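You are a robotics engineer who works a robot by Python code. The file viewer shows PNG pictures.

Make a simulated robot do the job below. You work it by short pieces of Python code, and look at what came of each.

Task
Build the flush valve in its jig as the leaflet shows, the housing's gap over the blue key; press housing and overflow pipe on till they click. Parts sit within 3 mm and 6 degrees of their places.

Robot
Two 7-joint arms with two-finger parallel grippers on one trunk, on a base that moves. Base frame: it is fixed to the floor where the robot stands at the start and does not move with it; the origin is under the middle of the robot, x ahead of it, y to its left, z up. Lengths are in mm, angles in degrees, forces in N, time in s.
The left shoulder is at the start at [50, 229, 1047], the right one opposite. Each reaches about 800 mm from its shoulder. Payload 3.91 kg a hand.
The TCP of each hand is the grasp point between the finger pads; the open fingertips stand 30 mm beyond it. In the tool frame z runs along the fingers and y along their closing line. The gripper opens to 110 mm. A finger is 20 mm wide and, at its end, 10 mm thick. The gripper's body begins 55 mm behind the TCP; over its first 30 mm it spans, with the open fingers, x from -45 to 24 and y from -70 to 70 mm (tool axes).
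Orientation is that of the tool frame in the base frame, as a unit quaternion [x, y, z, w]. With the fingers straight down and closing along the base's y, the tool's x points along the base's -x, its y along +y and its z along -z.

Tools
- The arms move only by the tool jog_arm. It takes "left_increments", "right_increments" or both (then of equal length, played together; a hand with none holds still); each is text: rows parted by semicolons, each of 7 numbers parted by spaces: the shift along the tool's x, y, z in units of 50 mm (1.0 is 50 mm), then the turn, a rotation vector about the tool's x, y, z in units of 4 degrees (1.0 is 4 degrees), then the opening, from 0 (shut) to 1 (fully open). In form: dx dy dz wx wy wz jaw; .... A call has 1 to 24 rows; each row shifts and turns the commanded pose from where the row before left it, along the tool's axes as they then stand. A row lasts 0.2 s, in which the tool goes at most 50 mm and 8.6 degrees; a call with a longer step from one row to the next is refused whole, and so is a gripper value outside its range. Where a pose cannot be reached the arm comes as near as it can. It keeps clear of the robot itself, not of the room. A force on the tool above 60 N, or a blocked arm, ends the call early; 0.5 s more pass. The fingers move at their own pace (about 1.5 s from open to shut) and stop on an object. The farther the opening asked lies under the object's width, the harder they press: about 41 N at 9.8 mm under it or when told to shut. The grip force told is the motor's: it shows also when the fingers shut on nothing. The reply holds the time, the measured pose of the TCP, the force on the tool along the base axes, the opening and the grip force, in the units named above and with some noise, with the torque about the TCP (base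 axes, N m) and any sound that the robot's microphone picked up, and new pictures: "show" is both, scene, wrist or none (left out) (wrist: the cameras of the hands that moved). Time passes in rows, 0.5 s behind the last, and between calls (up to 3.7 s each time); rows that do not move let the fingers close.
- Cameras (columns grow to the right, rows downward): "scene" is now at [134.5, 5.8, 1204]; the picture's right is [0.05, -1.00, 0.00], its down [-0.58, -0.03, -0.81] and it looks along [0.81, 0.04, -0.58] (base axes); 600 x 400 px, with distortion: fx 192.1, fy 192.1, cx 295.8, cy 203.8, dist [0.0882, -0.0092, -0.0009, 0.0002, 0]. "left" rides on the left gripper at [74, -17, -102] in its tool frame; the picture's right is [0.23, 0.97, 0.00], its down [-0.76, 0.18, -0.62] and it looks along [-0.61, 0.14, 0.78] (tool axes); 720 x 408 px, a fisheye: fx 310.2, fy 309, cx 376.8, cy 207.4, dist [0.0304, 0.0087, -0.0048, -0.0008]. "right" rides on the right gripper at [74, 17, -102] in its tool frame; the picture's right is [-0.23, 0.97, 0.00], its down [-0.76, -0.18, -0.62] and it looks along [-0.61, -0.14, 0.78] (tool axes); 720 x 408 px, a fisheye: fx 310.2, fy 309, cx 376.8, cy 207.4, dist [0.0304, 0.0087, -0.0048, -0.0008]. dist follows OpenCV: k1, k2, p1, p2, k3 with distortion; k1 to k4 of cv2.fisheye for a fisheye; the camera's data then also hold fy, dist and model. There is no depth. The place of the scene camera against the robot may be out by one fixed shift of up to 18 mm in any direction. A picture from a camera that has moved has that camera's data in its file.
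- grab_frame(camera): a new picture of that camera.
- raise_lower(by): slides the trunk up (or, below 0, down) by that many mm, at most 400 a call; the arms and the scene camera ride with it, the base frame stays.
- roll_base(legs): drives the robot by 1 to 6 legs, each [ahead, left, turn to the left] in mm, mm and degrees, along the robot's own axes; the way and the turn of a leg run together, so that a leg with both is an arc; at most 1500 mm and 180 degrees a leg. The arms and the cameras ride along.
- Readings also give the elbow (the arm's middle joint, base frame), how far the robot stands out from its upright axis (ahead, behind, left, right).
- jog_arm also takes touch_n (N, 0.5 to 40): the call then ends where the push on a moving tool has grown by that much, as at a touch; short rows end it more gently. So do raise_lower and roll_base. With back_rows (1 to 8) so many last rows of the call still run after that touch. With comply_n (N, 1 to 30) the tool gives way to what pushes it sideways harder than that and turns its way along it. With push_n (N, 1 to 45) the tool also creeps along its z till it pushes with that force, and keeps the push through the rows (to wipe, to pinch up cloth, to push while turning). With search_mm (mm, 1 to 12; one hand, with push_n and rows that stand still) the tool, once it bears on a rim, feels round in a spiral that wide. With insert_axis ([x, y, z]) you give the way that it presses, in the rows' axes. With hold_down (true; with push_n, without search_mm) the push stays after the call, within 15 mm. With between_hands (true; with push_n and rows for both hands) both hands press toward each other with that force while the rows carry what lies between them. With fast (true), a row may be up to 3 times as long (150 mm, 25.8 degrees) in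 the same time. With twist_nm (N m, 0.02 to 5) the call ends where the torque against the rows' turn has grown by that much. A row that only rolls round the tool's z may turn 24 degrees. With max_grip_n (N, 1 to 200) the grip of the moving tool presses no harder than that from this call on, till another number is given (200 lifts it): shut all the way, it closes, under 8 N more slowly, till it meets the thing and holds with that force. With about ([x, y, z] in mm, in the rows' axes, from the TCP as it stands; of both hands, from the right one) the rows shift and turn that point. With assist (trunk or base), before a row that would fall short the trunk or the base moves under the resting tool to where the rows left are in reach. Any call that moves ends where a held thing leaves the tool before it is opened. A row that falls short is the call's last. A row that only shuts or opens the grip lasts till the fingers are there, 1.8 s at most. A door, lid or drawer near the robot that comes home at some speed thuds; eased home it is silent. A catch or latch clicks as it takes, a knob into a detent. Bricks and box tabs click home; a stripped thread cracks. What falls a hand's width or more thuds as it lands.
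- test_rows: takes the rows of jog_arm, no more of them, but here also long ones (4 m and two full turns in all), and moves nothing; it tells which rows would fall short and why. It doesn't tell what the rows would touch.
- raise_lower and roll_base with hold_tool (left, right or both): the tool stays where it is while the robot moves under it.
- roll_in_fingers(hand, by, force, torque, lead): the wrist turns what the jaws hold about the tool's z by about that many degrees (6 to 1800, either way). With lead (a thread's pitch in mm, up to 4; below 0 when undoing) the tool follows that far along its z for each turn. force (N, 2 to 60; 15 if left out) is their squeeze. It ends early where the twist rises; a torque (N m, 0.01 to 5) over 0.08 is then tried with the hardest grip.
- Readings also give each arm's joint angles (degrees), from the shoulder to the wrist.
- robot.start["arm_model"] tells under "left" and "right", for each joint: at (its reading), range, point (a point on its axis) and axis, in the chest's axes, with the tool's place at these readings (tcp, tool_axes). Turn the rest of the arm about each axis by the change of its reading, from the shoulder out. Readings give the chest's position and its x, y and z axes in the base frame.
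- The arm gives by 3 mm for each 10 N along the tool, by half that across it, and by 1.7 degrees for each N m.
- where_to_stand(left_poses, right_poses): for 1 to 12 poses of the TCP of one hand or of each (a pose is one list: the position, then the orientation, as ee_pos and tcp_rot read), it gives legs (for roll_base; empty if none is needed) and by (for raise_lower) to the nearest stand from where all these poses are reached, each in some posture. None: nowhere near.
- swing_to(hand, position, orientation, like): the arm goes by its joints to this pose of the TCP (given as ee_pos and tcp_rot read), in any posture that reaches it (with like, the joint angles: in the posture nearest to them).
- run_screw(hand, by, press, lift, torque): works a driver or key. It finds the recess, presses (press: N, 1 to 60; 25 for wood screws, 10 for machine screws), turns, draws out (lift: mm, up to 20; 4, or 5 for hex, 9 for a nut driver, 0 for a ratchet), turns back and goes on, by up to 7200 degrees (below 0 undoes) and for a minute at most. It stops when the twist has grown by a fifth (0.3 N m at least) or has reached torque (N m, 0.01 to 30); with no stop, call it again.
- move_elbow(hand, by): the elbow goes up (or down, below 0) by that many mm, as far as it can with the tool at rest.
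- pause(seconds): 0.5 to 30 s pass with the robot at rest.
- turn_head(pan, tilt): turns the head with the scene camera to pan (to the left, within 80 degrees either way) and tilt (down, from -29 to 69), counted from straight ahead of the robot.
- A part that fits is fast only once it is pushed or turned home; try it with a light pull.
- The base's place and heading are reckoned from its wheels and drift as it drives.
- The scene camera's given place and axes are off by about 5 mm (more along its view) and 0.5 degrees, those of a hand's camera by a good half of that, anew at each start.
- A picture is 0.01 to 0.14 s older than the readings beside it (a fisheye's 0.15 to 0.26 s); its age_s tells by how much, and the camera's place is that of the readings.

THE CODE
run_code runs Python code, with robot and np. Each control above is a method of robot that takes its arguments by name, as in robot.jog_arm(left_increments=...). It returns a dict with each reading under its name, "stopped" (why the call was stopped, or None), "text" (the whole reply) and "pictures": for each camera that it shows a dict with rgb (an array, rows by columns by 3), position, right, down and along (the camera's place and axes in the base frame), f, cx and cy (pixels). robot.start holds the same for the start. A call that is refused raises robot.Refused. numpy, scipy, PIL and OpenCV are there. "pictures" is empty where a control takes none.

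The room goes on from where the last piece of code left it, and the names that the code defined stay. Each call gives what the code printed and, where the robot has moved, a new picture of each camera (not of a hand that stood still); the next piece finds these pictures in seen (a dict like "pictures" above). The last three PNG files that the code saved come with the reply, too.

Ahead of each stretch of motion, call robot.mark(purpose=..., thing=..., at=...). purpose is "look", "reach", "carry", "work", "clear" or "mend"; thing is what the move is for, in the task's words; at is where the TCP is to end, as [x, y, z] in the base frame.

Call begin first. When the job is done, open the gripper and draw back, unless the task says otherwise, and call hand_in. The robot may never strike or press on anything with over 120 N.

Request:
begin()

```text
The code runs in /workdir/runs/start0.
time_s: 0.0
left_ee_pos: [503.9, 204.5, 1066.9]
left_tcp_rot: [0.0, 1.0, 0.001, 0.0]
left_ft_force: [-1.0, 0.7, 1.3]
left_ft_torque: [-0.02, 0.0, -0.03]
left_gripper_width: 109.9
left_finger_force: 0.1
left_joint angles: [106.6, 34.3, -76.3, 77.4, -80.7, 115.2, -133.2]
left_elbow: [303.3, 384.3, 1127.0]
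right_ee_pos: [327.6, -128.8, 1098.4]
right_tcp_rot: [0.0, 1.0, 0.0, 0.0]
right_ft_force: [0.3, 0.1, -0.9]
right_ft_torque: [-0.02, 0.0, 0.0]
right_gripper_width: 109.8
right_finger_force: 0.0
right_joint angles: [111.5, 35.4, -66.5, 110.3, -58.3, 115.2, -94.1]
right_elbow: [292.5, -390.2, 1150.9]
trunk travel left (down, up): [-267.0, 236.0]
robot x, y, heading: [-2.0, -2.7, -0.2]
stands out: [552.0, 295.0, 457.0, 461.0]
chest position: [-0.5, -0.3, 1046.0]
chest axes: [[1.0, 0.0, 0.0], [0.0, 1.0, 0.0], [0.0, 0.0, 1.0]]
head pan, tilt: [3.1, 35.4]
at 0 s; pictures: scene, right, left
```

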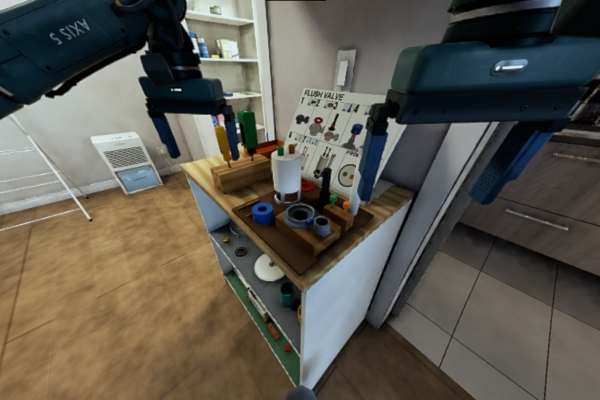

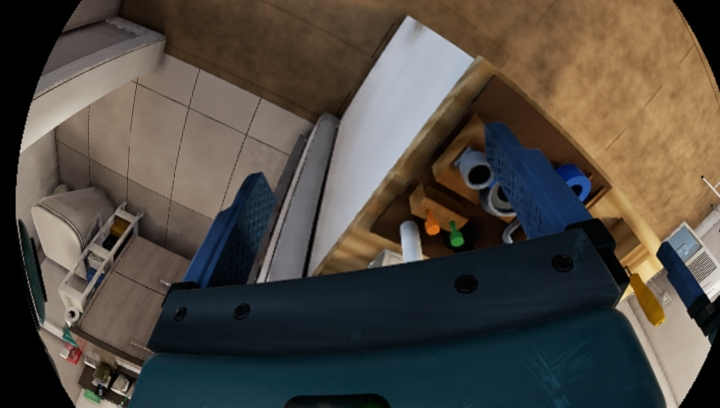

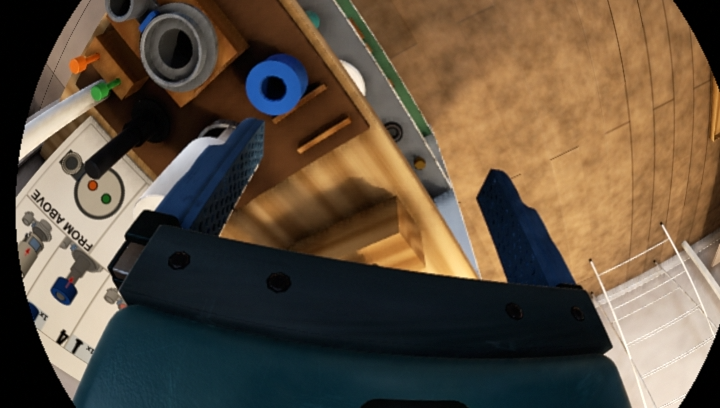

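```python
from PIL import Image
import cv2, os
print(robot.start.keys())
print(robot.start['arm_model'])
P=robot.start['pictures']
for k,v in P.items():
    print(k,{a:b for a,b in v.items() if a!='rgb'})
def crop(pic,box,s,name):
    im=Image.fromarray(pic['rgb'] if isinstance(pic,dict) else pic).crop(box)
    im=im.resize((int(im.width*s),int(im.height*s)),Image.LANCZOS); im.save(name)
crop(P['scene'],(270,80,410,220),7,'a.png')
crop(P['scene'],(190,110,410,290),5,'b.png')
crop(P['left'],(0,0,380,380),3,'c.png')
```

```text
dict_keys(['stopped', 'text', 'time_s', 'left_ee_pos', 'left_tcp_rot', 'left_ft_force', 'left_ft_torque', 'left_gripper_width', 'left_finger_force', 'left_joint angles', 'left_elbow', 'right_ee_pos', 'right_tcp_rot', 'right_ft_force', 'right_ft_torque', 'right_gripper_width', 'right_finger_force', 'right_joint angles', 'right_elbow', 'trunk travel left (down, up)', 'robot x, y, heading', 'stands out', 'chest position', 'chest axes', 'head pan, tilt', 'pictures', 'arm_model'])
{'left': {'at': [106.57, 34.34, -76.32, 77.37, -80.7, 115.16, -133.18], 'range': [[-66.0, 170.0], [-23.0, 147.0], [-147.0, 147.0], [2.0, 144.0], [-164.0, 164.0], [-115.0, 115.0], [-172.0, 172.0]], 'point': [[50.0, 164.6, 0.0], [50.0, 229.0, 0.0], [123.6, 281.5, 21.9], [304.5, 387.8, 80.7], [377.4, 339.0, 124.4], [503.9, 204.5, 211.2], [503.9, 204.5, 156.2]], 'axis': [[0.0, -1.0, 0.0], [-0.2853, 0.0, 0.9585], [-0.7914, -0.5641, -0.2355], [0.4051, -0.1953, -0.8932], [-0.6198, 0.6595, -0.4253], [0.7288, 0.6847, -0.0002], [0.0001, 0.0003, 1.0]], 'slides': [False, False, False, False, False, False, False], 'tcp': [503.9, 204.4, 21.2], 'tool_axes': [[-1.0, -0.0006, 0.0001], [-0.0006, 1.0, -0.0003], [-0.0001, -0.0003, -1.0]]}, 'right': {'at': [111.47, 35.41, -66.52, 110.26, -58.27, 115.16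, -94.06], 'range': [[-66.0, 170.0], [-23.0, 147.0], [-147.0, 147.0], [2.0, 144.0], [-164.0, 164.0], [-115.0, 115.0], [-172.0, 172.0]], 'point': [[50.0, -164.6, 0.0], [50.0, -229.0, 0.0], [120.5, -282.9, 27.7], [292.1, -393.7, 103.8], [314.9, -312.8, 154.3], [328.1, -128.8, 241.4], [328.1, -128.7, 186.4]], 'axis': [[0.0, -1.0, 0.0], [0.3661, 0.0, -0.9306], [0.7584, -0.5795, 0.2983], [-0.5506, -0.3247, 0.769], [0.0645, 0.9019, 0.427], [-0.9974, 0.0714, -0.0001], [0.0003, 0.002, -1.0]], 'slides': [False, False, False, False, False, False, False], 'tcp': [328.1, -128.4, 51.4], 'tool_axes': [[-1.0, 0.0005, -0.0003], [0.0005, 1.0, 0.002], [0.0003, 0.002, -1.0]]}}
scene {'position': array([ 134.5,    5.8, 1204. ]), 'right': array([ 0.0547, -0.9985,  0.    ]), 'down': array([-0.5788, -0.0317, -0.8148]), 'along': array([ 0.8136,  0.0445, -0.5797]), 'f': 192.1, 'cx': 295.8, 'cy': 203.8, 'fy': 192.1, 'dist': array([ 0.0882, -0.0092, -0.0009,  0.0002,  0.    ]), 'model': 'radial', 'age_s': 0.022}
right {'position': array([ 253.8, -110.8, 1201.1]), 'right': array([0.2275, 0.9737, 0.0023]), 'down': array([ 0.7611, -0.1794,  0.6233]), 'along': array([ 0.6073, -0.1401, -0.782 ]), 'f': 310.2, 'cx': 376.8, 'cy': 207.4, 'fy': 309.0, 'dist': array([ 0.0304,  0.0087, -0.0048, -0.0008]), 'model': 'fisheye', 'age_s': 0.229}
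left {'position': array([ 431.4,  189. , 1169.5]), 'right': array([-2.272e-01,  9.738e-01,  1.000e-04]), 'down': array([0.7605, 0.1773, 0.6246]), 'along': array([ 0.6082,  0.1419, -0.7809]), 'f': 310.2, 'cx': 376.8, 'cy': 207.4, 'fy': 309.0, 'dist': array([ 0.0304,  0.0087, -0.0048, -0.0008]), 'model': 'fisheye', 'age_s': 0.255}
at 0 s; pictures: a.png, b.png, c.png
```

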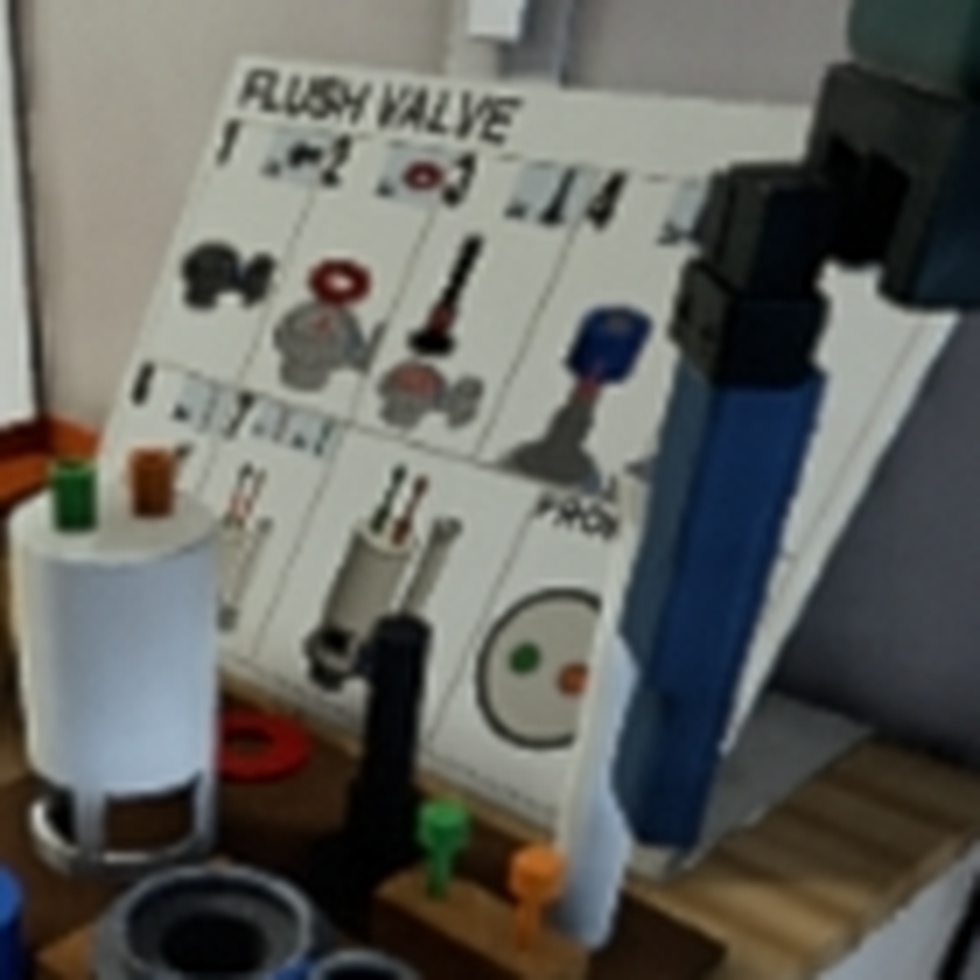

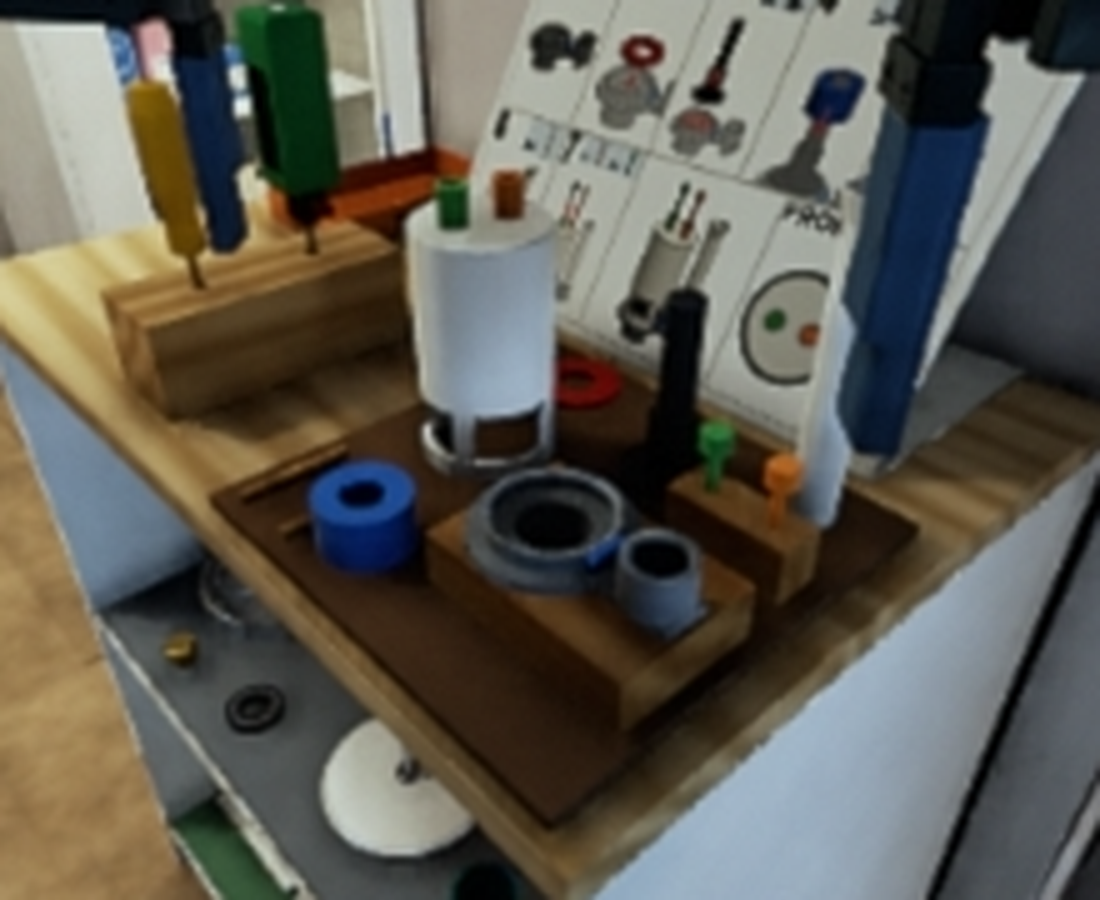

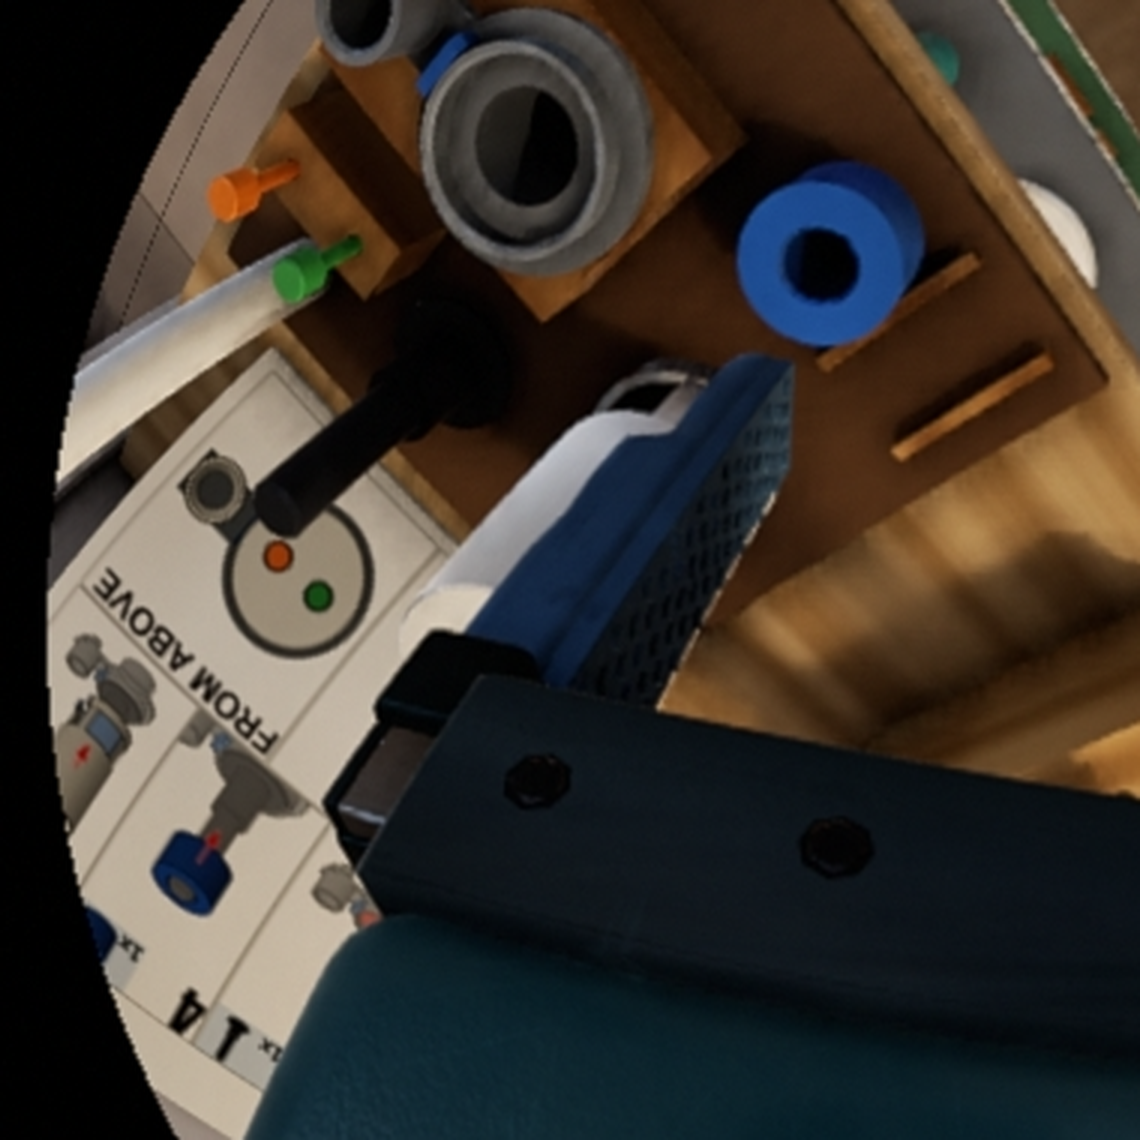

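```python
from scipy.spatial.transform import Rotation as Rot
from scipy.optimize import least_squares
from PIL import ImageDraw
np.set_printoptions(precision=2,suppress=True,linewidth=150)
def Kof(p): return np.array([[p['f'],0,p['cx']],[0,p.get('fy',p['f']),p['cy']],[0,0,1.]])
def Rof(p): return np.array([p['right'],p['down'],p['along']],float)  # base->cam
def ray(p,uv):
    uv=np.array(uv,float).reshape(-1,1,2)
    if p['model']=='fisheye':
        x=(uv[:,0,0]-p['cx'])/p['f']; y=(uv[:,0,1]-p['cy'])/p['fy']
        td=np.hypot(x,y); th=td.copy(); k=p['dist']
        for _ in range(20):
            t2=th*th
            th=th-(th*(1+k[0]*t2+k[1]*t2**2+k[2]*t2**3+k[3]*t2**4)-td)/(1+3*k[0]*t2+5*k[1]*t2**2+7*k[2]*t2**3+9*k[3]*t2**4)
        s=np.sin(th)/np.maximum(td,1e-9)
        d=np.stack([x*s,y*s,np.cos(th)],1)
    else:
        n=cv2.undistortPointsIter(uv,Kof(p),np.array(p['dist'],float),None,None,(3,100,1e-9)).reshape(-1,2)
        d=np.c_[n,np.ones(len(n))]; d/=np.linalg.norm(d,axis=1)[:,None]
    d=d@Rof(p)
    return d[0] if len(d)==1 else d
def proj(p,X):
    X=np.array(X,float); one=X.ndim==1; X=X.reshape(-1,3)
    c=(X-p['position'])@Rof(p).T
    k=p['dist']
    if p['model']=='fisheye':
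        r=np.hypot(c[:,0],c[:,1]); th=np.arctan2(r,c[:,2]); t2=th*th
        td=th*(1+k[0]*t2+k[1]*t2**2+k[2]*t2**3+k[3]*t2**4)
        s=td/np.maximum(r,1e-9)
        uv=np.stack([c[:,0]*s*p['f']+p['cx'],c[:,1]*s*p['fy']+p['cy']],1)
    else:
        x=c[:,0]/c[:,2]; y=c[:,1]/c[:,2]; r2=x*x+y*y
        f=1+k[0]*r2+k[1]*r2**2+k[4]*r2**3
        xd=x*f+2*k[2]*x*y+k[3]*(r2+2*x*x); yd=y*f+k[2]*(r2+2*y*y)+2*k[3]*x*y
        uv=np.stack([xd*p['f']+p['cx'],yd*p['fy']+p['cy']],1)
    return uv[0] if one else uv
def onz(p,uv,z):
    d=ray(p,uv); o=p['position']
    if d.ndim==1: return o+d*(z-o[2])/d[2]
    return o+d*((z-o[2])/d[:,2])[:,None]
def tri(obs):
    A=np.zeros((3,3));b=np.zeros(3)
    for p,uv in obs:
        d=ray(p,uv);M=np.eye(3)-np.outer(d,d);A+=M;b+=M@p['position']
    X=np.linalg.solve(A,b)
    return X,[np.round(proj(p,X)-uv,1) for p,uv in obs]
def avg(cam,n=6):
    fr=[]
    for i in range(n):
        r=robot.grab_frame(camera=cam); fr.append(r['pictures'][cam])
    p=dict(fr[-1]); p['rgb']=np.clip(np.mean([f['rgb'].astype(float) for f in fr],0)+.5,0,255).astype(np.uint8)
    p['rgbf']=np.mean([f['rgb'].astype(np.float32) for f in fr],0)
    p['position']=np.mean([f['position'] for f in fr],0)
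    R=np.mean([Rof(f) for f in fr],0); u,s,vt=np.linalg.svd(R); R=u@vt
    p['right'],p['down'],p['along']=R
    p['sd']=np.std([f['position'] for f in fr],0)
    return p
def gcrop(pic,box,s,name,step=10,gamma=1.0,marks=None,curves=None):
    a=pic['rgbf'] if 'rgbf' in pic else pic['rgb']
    a=(255*(np.array(a,float)/255)**gamma).clip(0,255).astype(np.uint8)
    im=Image.fromarray(a).crop(box)
    im=im.resize((int(im.width*s),int(im.height*s)),Image.BICUBIC); d=ImageDraw.Draw(im)
    f=lambda u,v:((u+.5-box[0])*s,(v+.5-box[1])*s)
    if step:
      for u in range((box[0]//step+1)*step,box[2],step):
        x=f(u,0)[0]; d.line([(x,0),(x,8)],fill=(255,255,0)); d.text((x-8,9),str(u),fill=(255,255,0))
        for v in range((box[1]//step+1)*step,box[3],step):
            y=f(0,v)[1]; d.point([(x,y),(x+1,y),(x,y+1),(x-1,y),(x,y-1)],fill=(255,255,0))
      for v in range((box[1]//step+1)*step,box[3],step):
        y=f(0,v)[1]; d.line([(0,y),(8,y)],fill=(255,255,0)); d.text((10,y-5),str(v),fill=(255,255,0))
    for m in (marks or []):
        x,y=f(*proj(pic,m)); d.line([(x-5,y),(x+5,y)],fill=(255,0,255)); d.line([(x,y-5),(x,y+5)],fill=(255,0,255))
    for c in (curves or []):
        for u,v in proj(pic,c):
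            x,y=f(u,v); d.ellipse([x-1,y-1,x+1,y+1],fill=(255,0,255))
    if name: im.save(name)
    return im
r=robot.grab_frame(camera='scene'); print(r['text'])
S0=avg('scene');L0=avg('left');R0=avg('right')
print(L0['sd'],L0['position'],R0['position'],S0['position'])
gcrop(S0,(220,130,380,285),7,'a.png',gamma=.7)
gcrop(L0,(10,0,380,230),3.5,'b.png',step=20,gamma=.7)
gcrop(R0,(350,40,680,290),4,'c.png',step=20,gamma=.7)
```

```text
taken
[0. 0. 0.] [ 431.4  189.  1169.5] [ 253.8 -110.8 1201.1] [ 134.5    5.8 1204. ]
at 0 s; pictures: a.png, b.png, c.png
```

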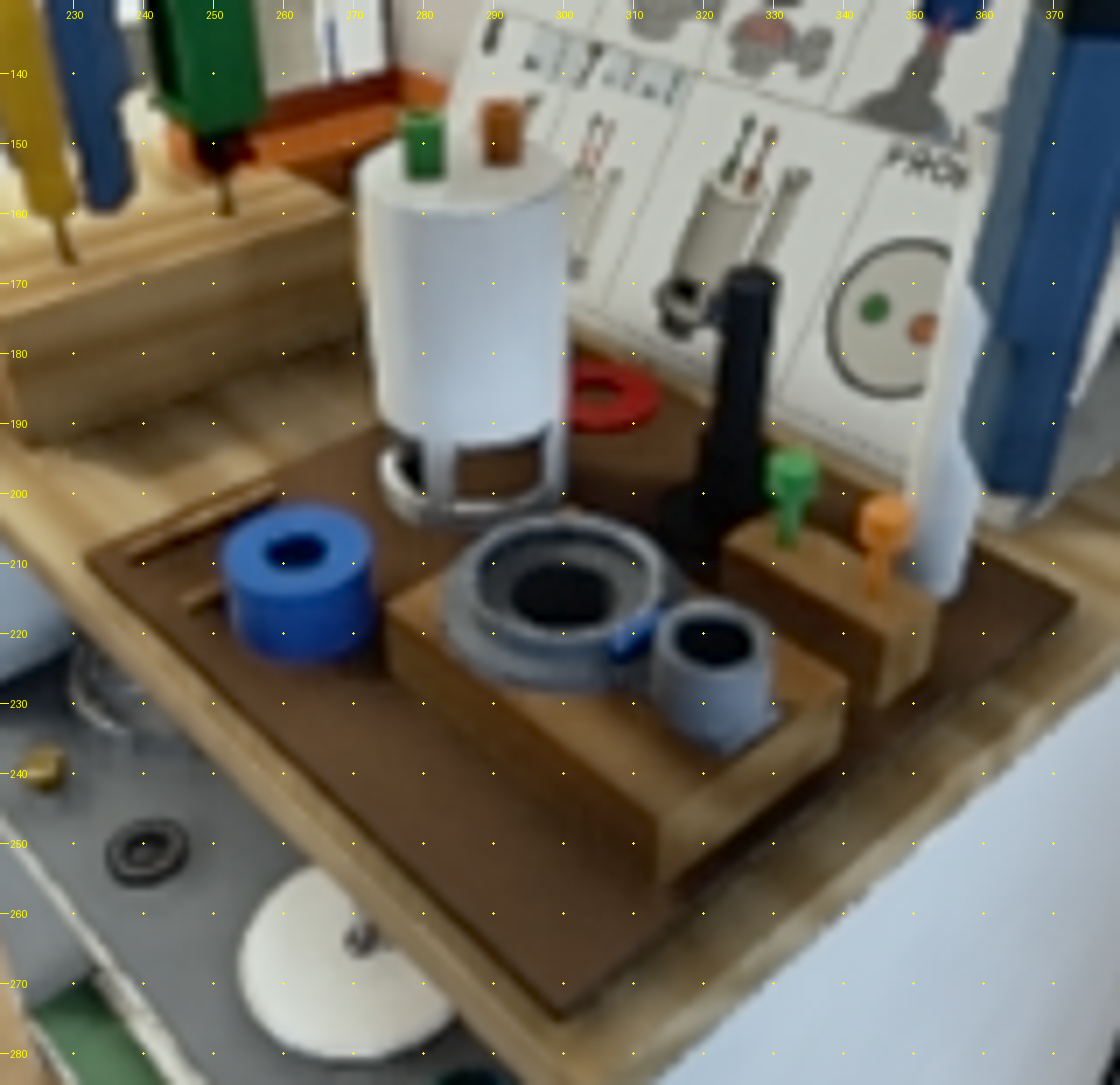

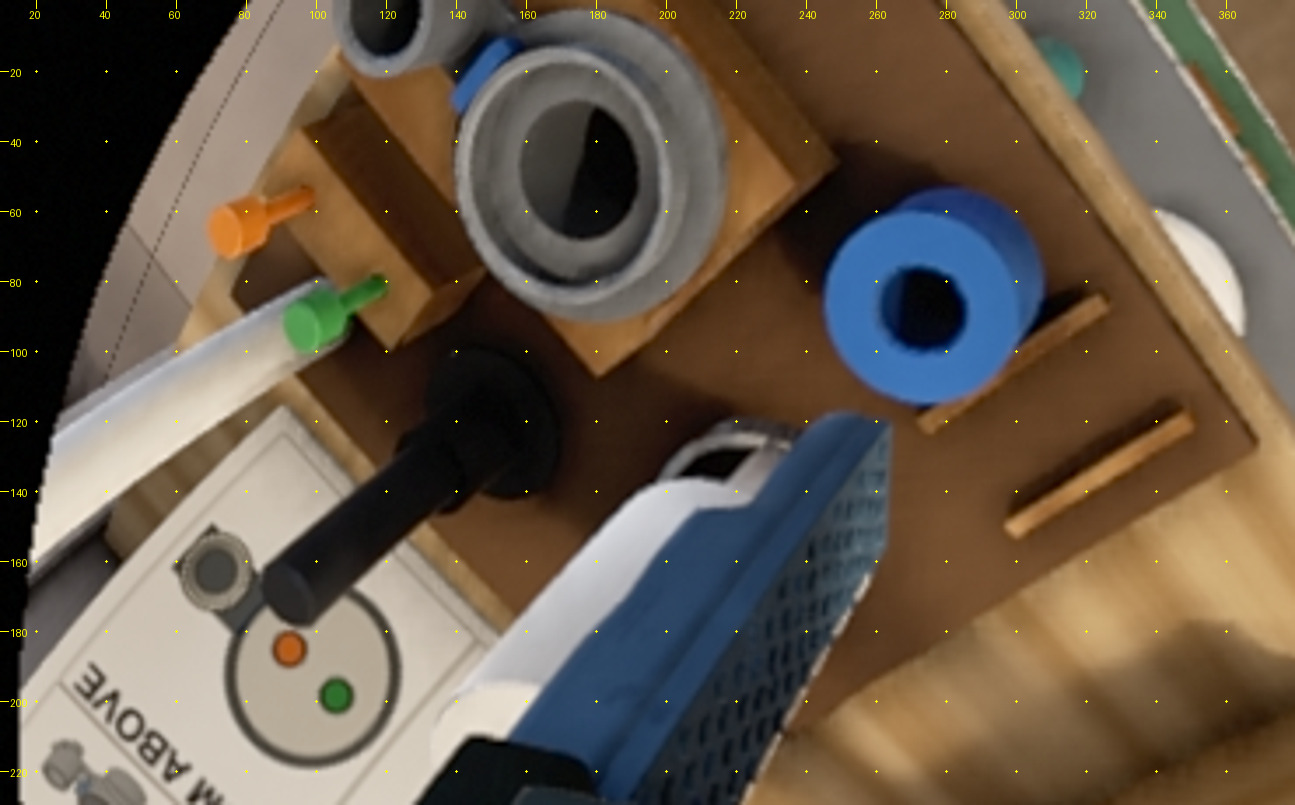

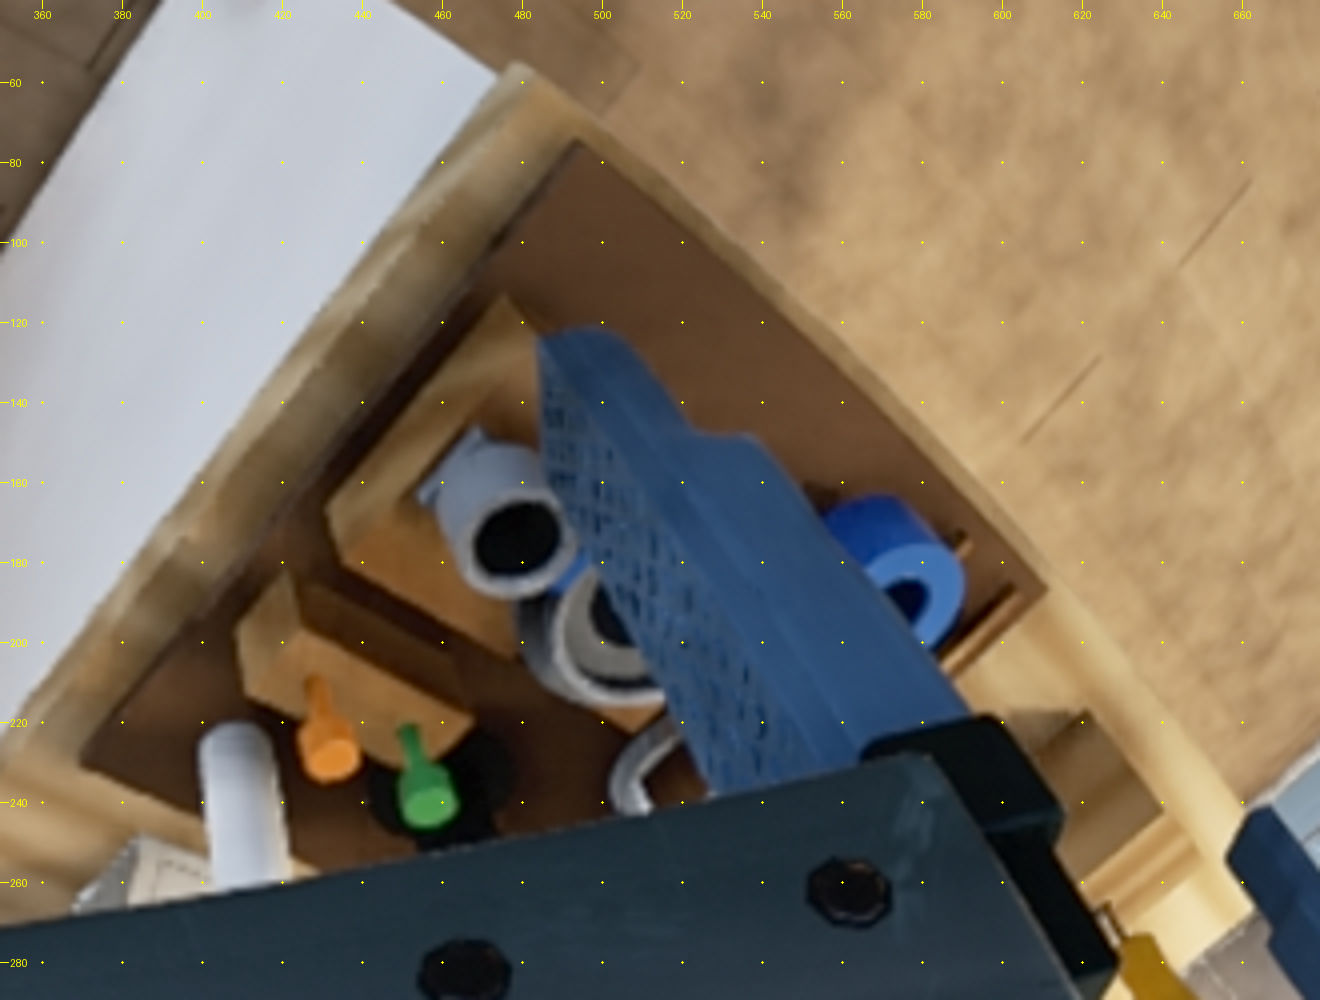

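```python
cs=lambda x,y:(S0,np.array([220+x/7-.5,130+y/7-.5]))
cl=lambda x,y:(L0,np.array([10+x/3.5-.5,y/3.5-.5]))
cr=lambda x,y:(R0,np.array([350+x/4-.5,40+y/4-.5]))
pts={'orange':[cs(883,508),cl(226,232),cr(330,762)],
'green':[cs(792,463),cl(302,326),cr(428,809)],
'float':[cs(297,550),cl(922,309)],
'matL':[cs(85,558),cl(1259,443),cr(1048,587)],
'matN':[cs(560,1015),cr(578,142)],
'matR':[cs(1078,600),cl(230,295),cr(80,765)],
'sock':[cs(714,638),cr(517,538)],
'base':[cs(568,577),cl(565,168)],
'stem':[cs(750,280),cl(290,597)],
'jigL':[cs(386,605),cl(795,186)],
'jigfar':[cs(572,508),cl(599,377),cr(632,732)],
'jigR':[cs(846,685),cr(343,563)],
'rodblk':[cs(775,510),cl(392,348)],
'ghole':[cs(787,545),cl(381,283),cr(408,728)],
'ohole':[cs(877,595),cl(308,194),cr(315,680)],
'leafg':[cs(874,307),cl(336,696)],
}
for k,o in pts.items():
    print(k,*tri(o), tri(o[1:]) if len(o)>2 else '')
```

```text
orange [511.38 -96.52 936.92] [array([2.1, 2.9]), array([-2.3,  3.1]), array([5.7, 1.7])] (array([ 511.84, -102.25,  929.78]), [array([-0.8,  1.2]), array([ 0.2, -1.2])])
green [539.22 -68.79 936.41] [array([1.9, 2.6]), array([-1.9,  3. ]), array([5.2, 1.6])] (array([540.21, -73.88, 929.56]), [array([-0.7,  1.1]), array([ 0.2, -1. ])])
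float [525.54 115.61 907.37] [array([-0.5,  0.3]), array([-1.5,  0.8])] 
matL [565.23 210.66 863.44] [array([1.2, 2.1]), array([-1.2,  1.3]), array([3.3, 1.9])] (array([568.66, 212.08, 852.73]), [array([-0.3,  0.4]), array([ 0.1, -0.3])])
matN [366.43   6.79 859.28] [array([2.2, 2.6]), array([4.6, 3.2])] 
matR [ 559.8  -187.69  864.21] [array([1.3, 2. ]), array([-1.6,  1.7]), array([3.3, 1.3])] (array([ 561.  , -192.91,  857.42]), [array([-0.4,  0.6]), array([ 0.1, -0.7])])
sock [452.65 -37.12 928.05] [array([2.1, 2.6]), array([5.1, 4. ])] 
base [495.99  16.76 919.49] [array([-1.2,  1.2]), array([-3.8,  2.4])] 
stem [595.74 -47.45 983.97] [array([-0.6,  1.1]), array([-2.3,  2.3])] 
jigL [497.95  78.74 905.42] [array([-0.4,  0.3]), array([-1.3,  0.7])] 
jigfar [564.21  11.25 896.17] [array([1.1, 2.4]), array([-1.7,  2. ]), array([3.9, 2.2])] (array([565.88,   8.22, 888.22]), [array([-0.2,  0.3]), array([ 0.1, -0.3])])
jigR [472.79 -83.94 894.25] [array([1.8, 1.9]), array([3.9, 2.9])] 
rodblk [556.1  -60.53 908.36] [array([-0.8,  1. ]), array([-2.5,  2. ])] 
ghole [538.94 -69.36 899.64] [array([1.2, 2.7]), array([-2.3,  2.3]), array([4.1, 2.2])] (array([539.86, -73.42, 891.91]), [array([-0.4,  0.6]), array([ 0.1, -0.6])])
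ohole [510.5  -97.68 900.08] [array([1.2, 2.8]), array([-2.5,  2.3]), array([4.2, 2.1])] (array([ 510.85, -101.91,  892.63]), [array([-0.5,  0.7]), array([ 0.1, -0.7])])
leafg [ 690.68 -114.33  926.01] [array([-0.7,  1.3]), array([-2.3,  2.4])]
at 0 s; pictures: none, as the robot has not moved
```

```python
def virt(p,target,up,fov,size,name=None,gamma=1.0):
    z=np.array(target,float)-p['position']; z/=np.linalg.norm(z)
    x=np.cross(z,up); x/=np.linalg.norm(x); y=np.cross(z,x)
    f=size/2/np.tan(np.radians(fov/2))
    u,v=np.meshgrid(np.arange(size)-size/2,np.arange(size)-size/2)
    d=u[...,None]*x/f+v[...,None]*y/f+z
    uv=proj(p,p['position']+100*d.reshape(-1,3)).reshape(size,size,2).astype(np.float32)
    src=(p['rgbf'] if 'rgbf' in p else p['rgb']).astype(np.float32)
    im=cv2.remap(src,uv[...,0],uv[...,1],cv2.INTER_CUBIC)
    im=(255*(im.clip(0,255)/255)**gamma).astype(np.uint8)
    if name: Image.fromarray(im).save(name)
    return dict(rgb=im,position=p['position'],right=x,down=y,along=z,f=f,fy=f,cx=size/2,cy=size/2,dist=np.zeros(5),model='radial')
virt(L0,[740,-80,990],[0,0,1],60,1200,'a.png',.7)
virt(S0,[740,-60,1000],[0,0,1],40,1200,'b.png',.9)
gcrop(S0,(170,60,430,290),4.5,'c.png',step=20,gamma=.7)
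```

```text
at 0 s; pictures: a.png, b.png, c.png
```

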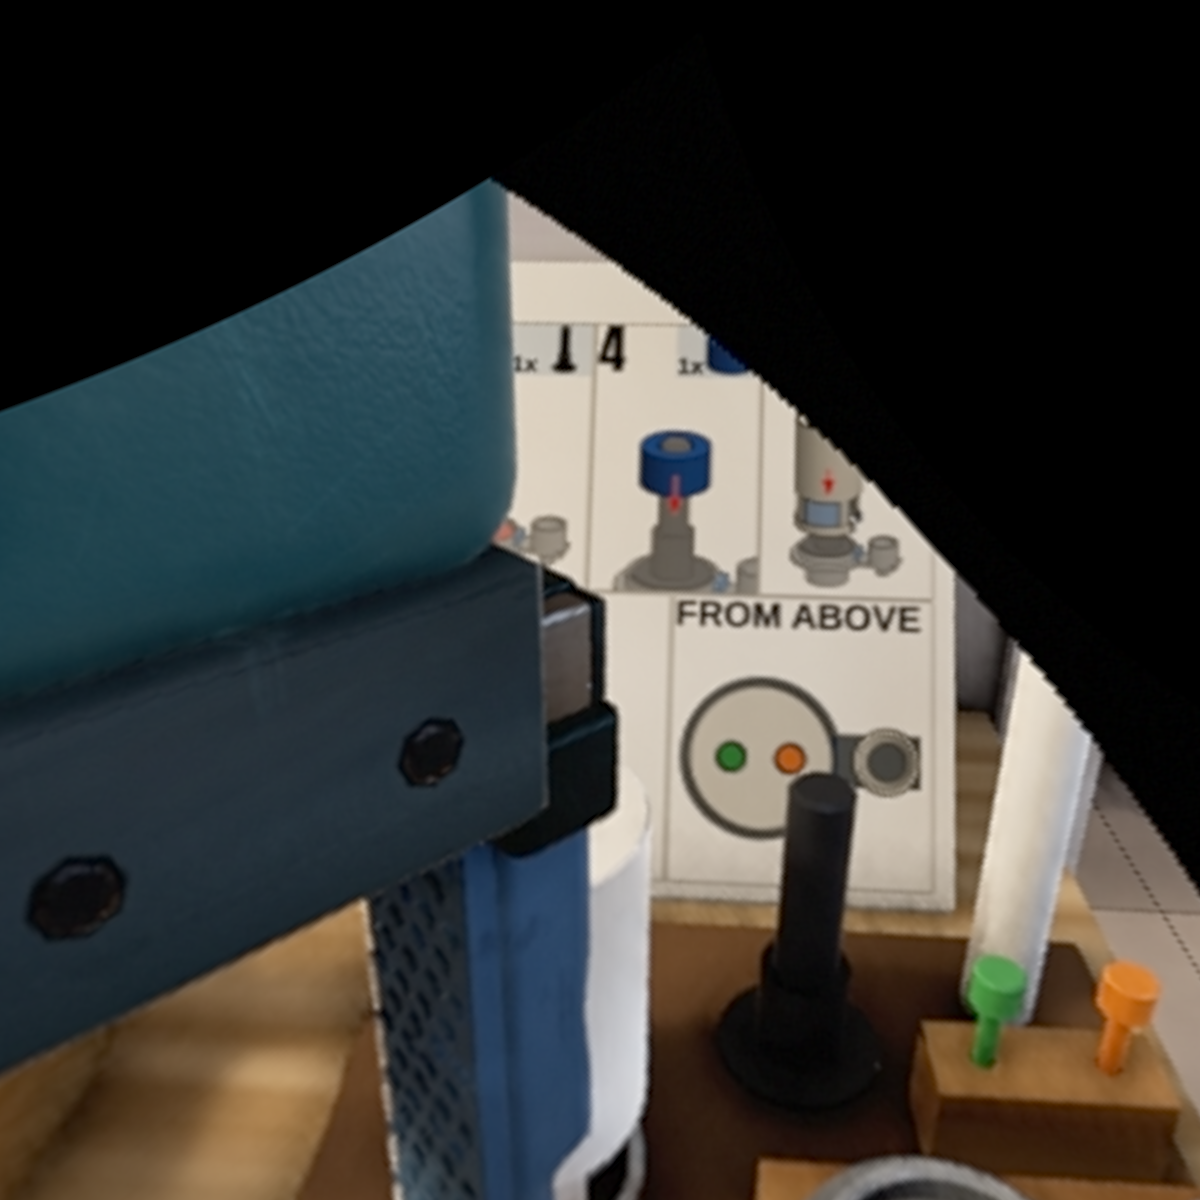

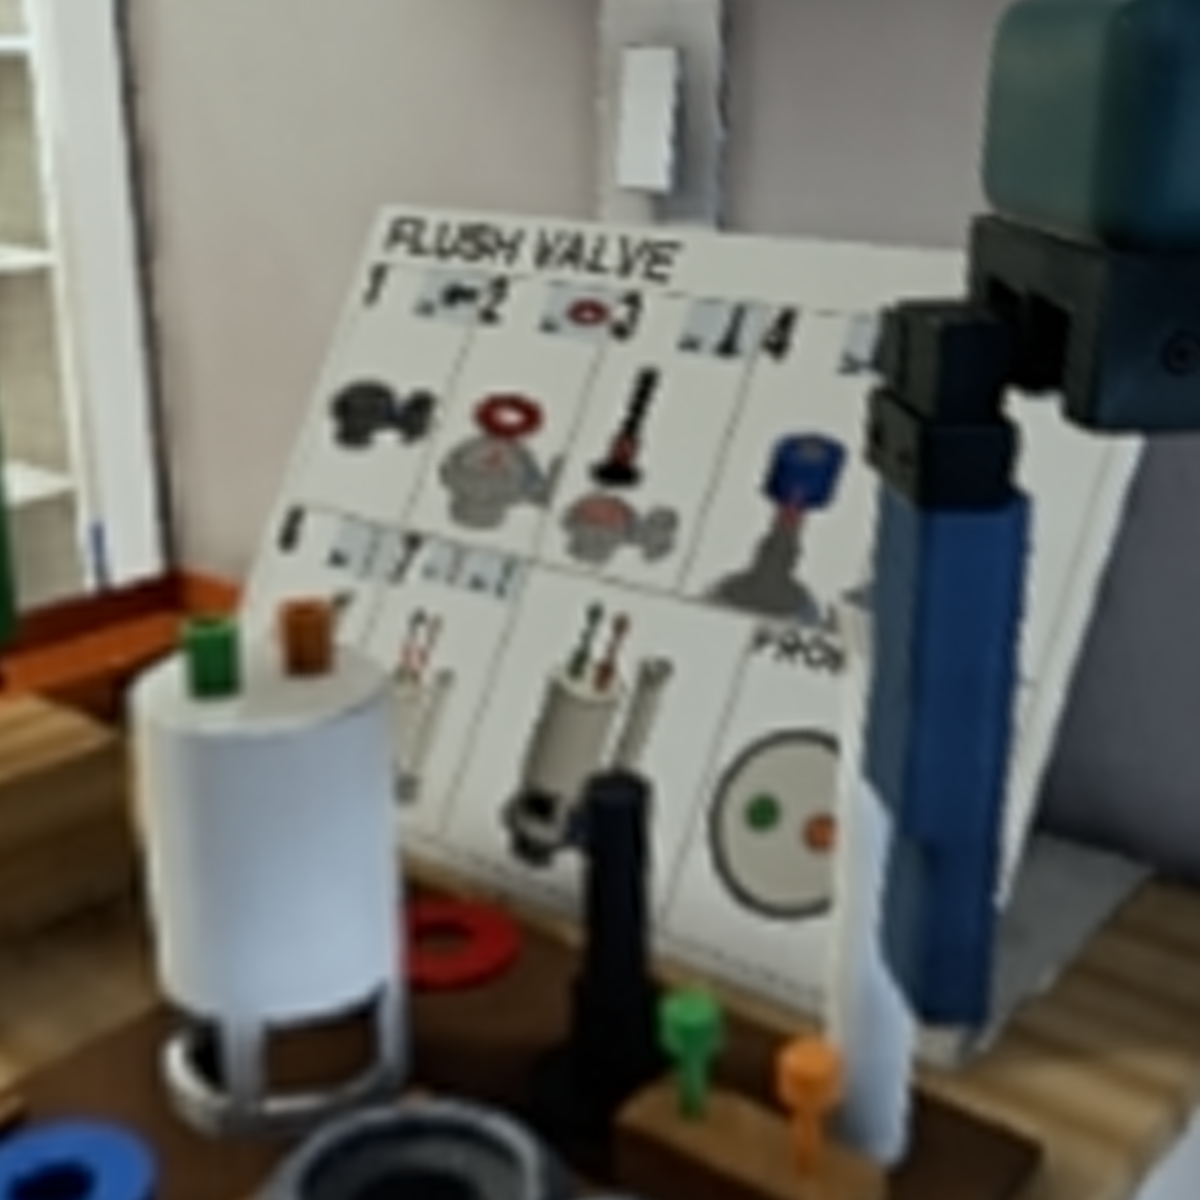

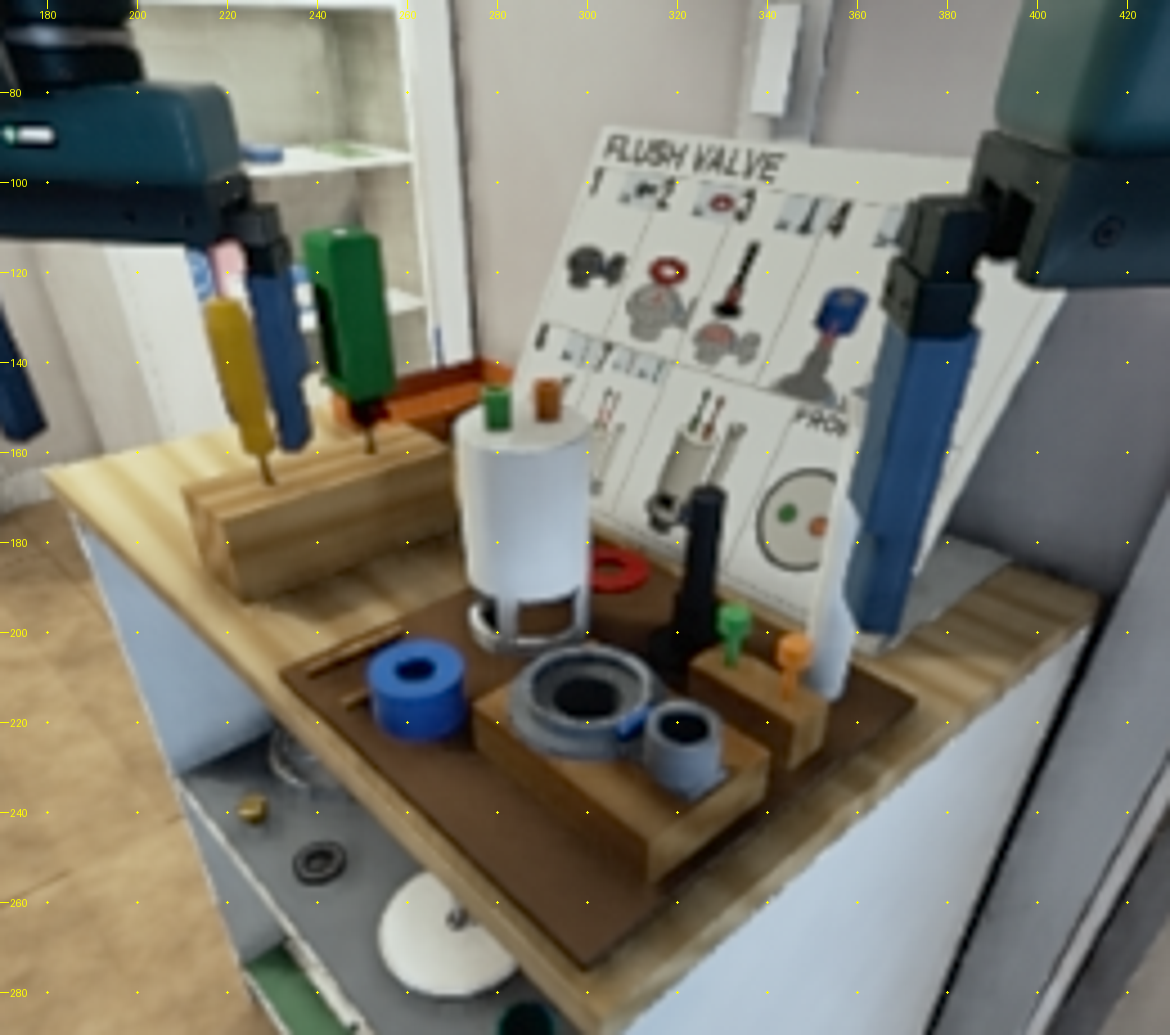

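```python
S0['cam']='scene';L0['cam']='left';R0['cam']='right'
def corr(p,c):
    q=dict(p); R=Rof(p)
    q['position']=p['position']+R.T@c[:3]
    R2=Rot.from_rotvec(np.radians(c[3:6])).as_matrix().T@R
    q['right'],q['down'],q['along']=R2
    return q
names=list(pts)
ci={'scene':0,'left':1,'right':2}
def res(x):
    C=x[:18].reshape(3,6); X=x[18:].reshape(-1,3); r=[]
    for i,k in enumerate(names):
        for p,uv in pts[k]:
            r+=list((proj(corr(p,C[ci[p['cam']]]),X[i])-uv)/0.5)
    r+=list(C[0]/[10,10,10,.4,.4,.4])+list(C[1]/[2,2,3,.25,.25,.25])+list(C[2]/[2,2,3,.25,.25,.25])
    g=lambda k:X[names.index(k)]
    r+=[(g('matL')[2]-g('matN')[2])*3,(g('matL')[2]-g('matR')[2])*3,(g('jigL')[2]-g('jigR')[2])*3,(g('jigL')[2]-g('jigfar')[2])*3]
    r+=list((g('green')-g('ghole'))[:2])+list((g('orange')-g('ohole'))[:2])
    return np.array(r)
x0=np.r_[np.zeros(18),np.concatenate([tri(pts[k])[0] for k in names])]
s=least_squares(res,x0,loss='soft_l1'); C=s.x[:18].reshape(3,6); print(C,s.cost)
for k,X in zip(names,s.x[18:].reshape(-1,3)): print(k,X)
cc=lambda p:corr(p,C[ci[p['cam']]])
S,L,Rr=cc(S0),cc(L0),cc(R0)
zm=s.x[18:].reshape(-1,3)[names.index('matL')][2]
print('seal',onz(S,cs(598,394)[1],zm+3),onz(S,cs(662,396)[1],zm+3))
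print('housing',onz(S,cs(378,472)[1],zm+4),onz(S,cs(568,478)[1],zm+4))
print('pipe',onz(S,cs(935,590)[1],zm),onz(Rr,cr(236,748)[1],zm))
print('leaflet corner',onz(L,cl(284,405)[1],zm-2),onz(L,cl(497,637)[1],zm-2))
```

```text
[[ 7.91 10.87 -1.54 -0.06 -0.2   0.08]
 [-0.85  0.71  1.09  0.02  0.11 -0.18]
 [ 0.68 -0.67 -1.81  0.01 -0.04  0.15]] 10.81695535964441
orange [ 513.12 -101.53  929.41]
green [541.48 -73.04 929.21]
float [532.44 111.74 889.35]
matL [568.11 211.87 854.96]
matN [362.3    4.39 854.94]
matR [ 563.53 -193.84  854.99]
sock [450.35 -39.89 921.63]
base [499.7    9.54 903.2 ]
stem [604.87 -57.58 971.68]
jigL [502.98  72.77 888.42]
jigfar [566.92   8.88 888.44]
jigR [470.71 -86.82 888.4 ]
rodblk [562.97 -70.85 892.83]
ghole [541.35 -73.01 891.55]
ohole [ 512.53 -101.71  891.93]
leafg [ 703.82 -126.36  910.53]
seal [710.24  -0.21 857.96] [709.82 -31.92 857.96]
housing [633.09  98.28 858.96] [632.73  11.92 858.96]
pipe [ 564.74 -138.65  854.96] [ 569.06 -134.13  854.96]
leaflet corner [ 610.71 -175.88  852.96] [707.08 -81.36 852.96]
at 0 s; pictures: none, as the robot has not moved
```

```python
def circ(x,y,z,r,n=48,a0=0,a1=360):
    a=np.radians(np.linspace(a0,a1,n,endpoint=False)); return np.c_[x+r*np.cos(a),y+r*np.sin(a),np.full(n,z)]
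cur=[circ(499.7,9.5,903,33),circ(499.7,9.5,894,42),circ(499.7,9.5,894,20),circ(450.3,-39.9,921.6,18),circ(532.4,111.7,889.3,26),circ(532.4,111.7,889.3,11),circ(532.4,111.7,855,26),
circ(604.9,-57.6,971.7,10),circ(604.9,-57.6,858,27),circ(604.9,-57.6,895,13),circ(710,0,858,28),circ(633,55,855,40),circ(633,55,995,39),circ(567,-136,855,13),circ(567,-136,1035,13),circ(513.1,-101.5,929.4,7),circ(541.5,-73,929.3,7)]
gcrop(S,(220,130,380,285),7,'a.png',gamma=.7,curves=cur,step=0)
gcrop(L,(10,0,380,230),3.5,'b.png',step=0,gamma=.7,curves=cur)
gcrop(Rr,(350,40,680,290),4,'c.png',step=0,gamma=.7,curves=cur)
```

```text
at 0 s; pictures: a.png, b.png, c.png
```

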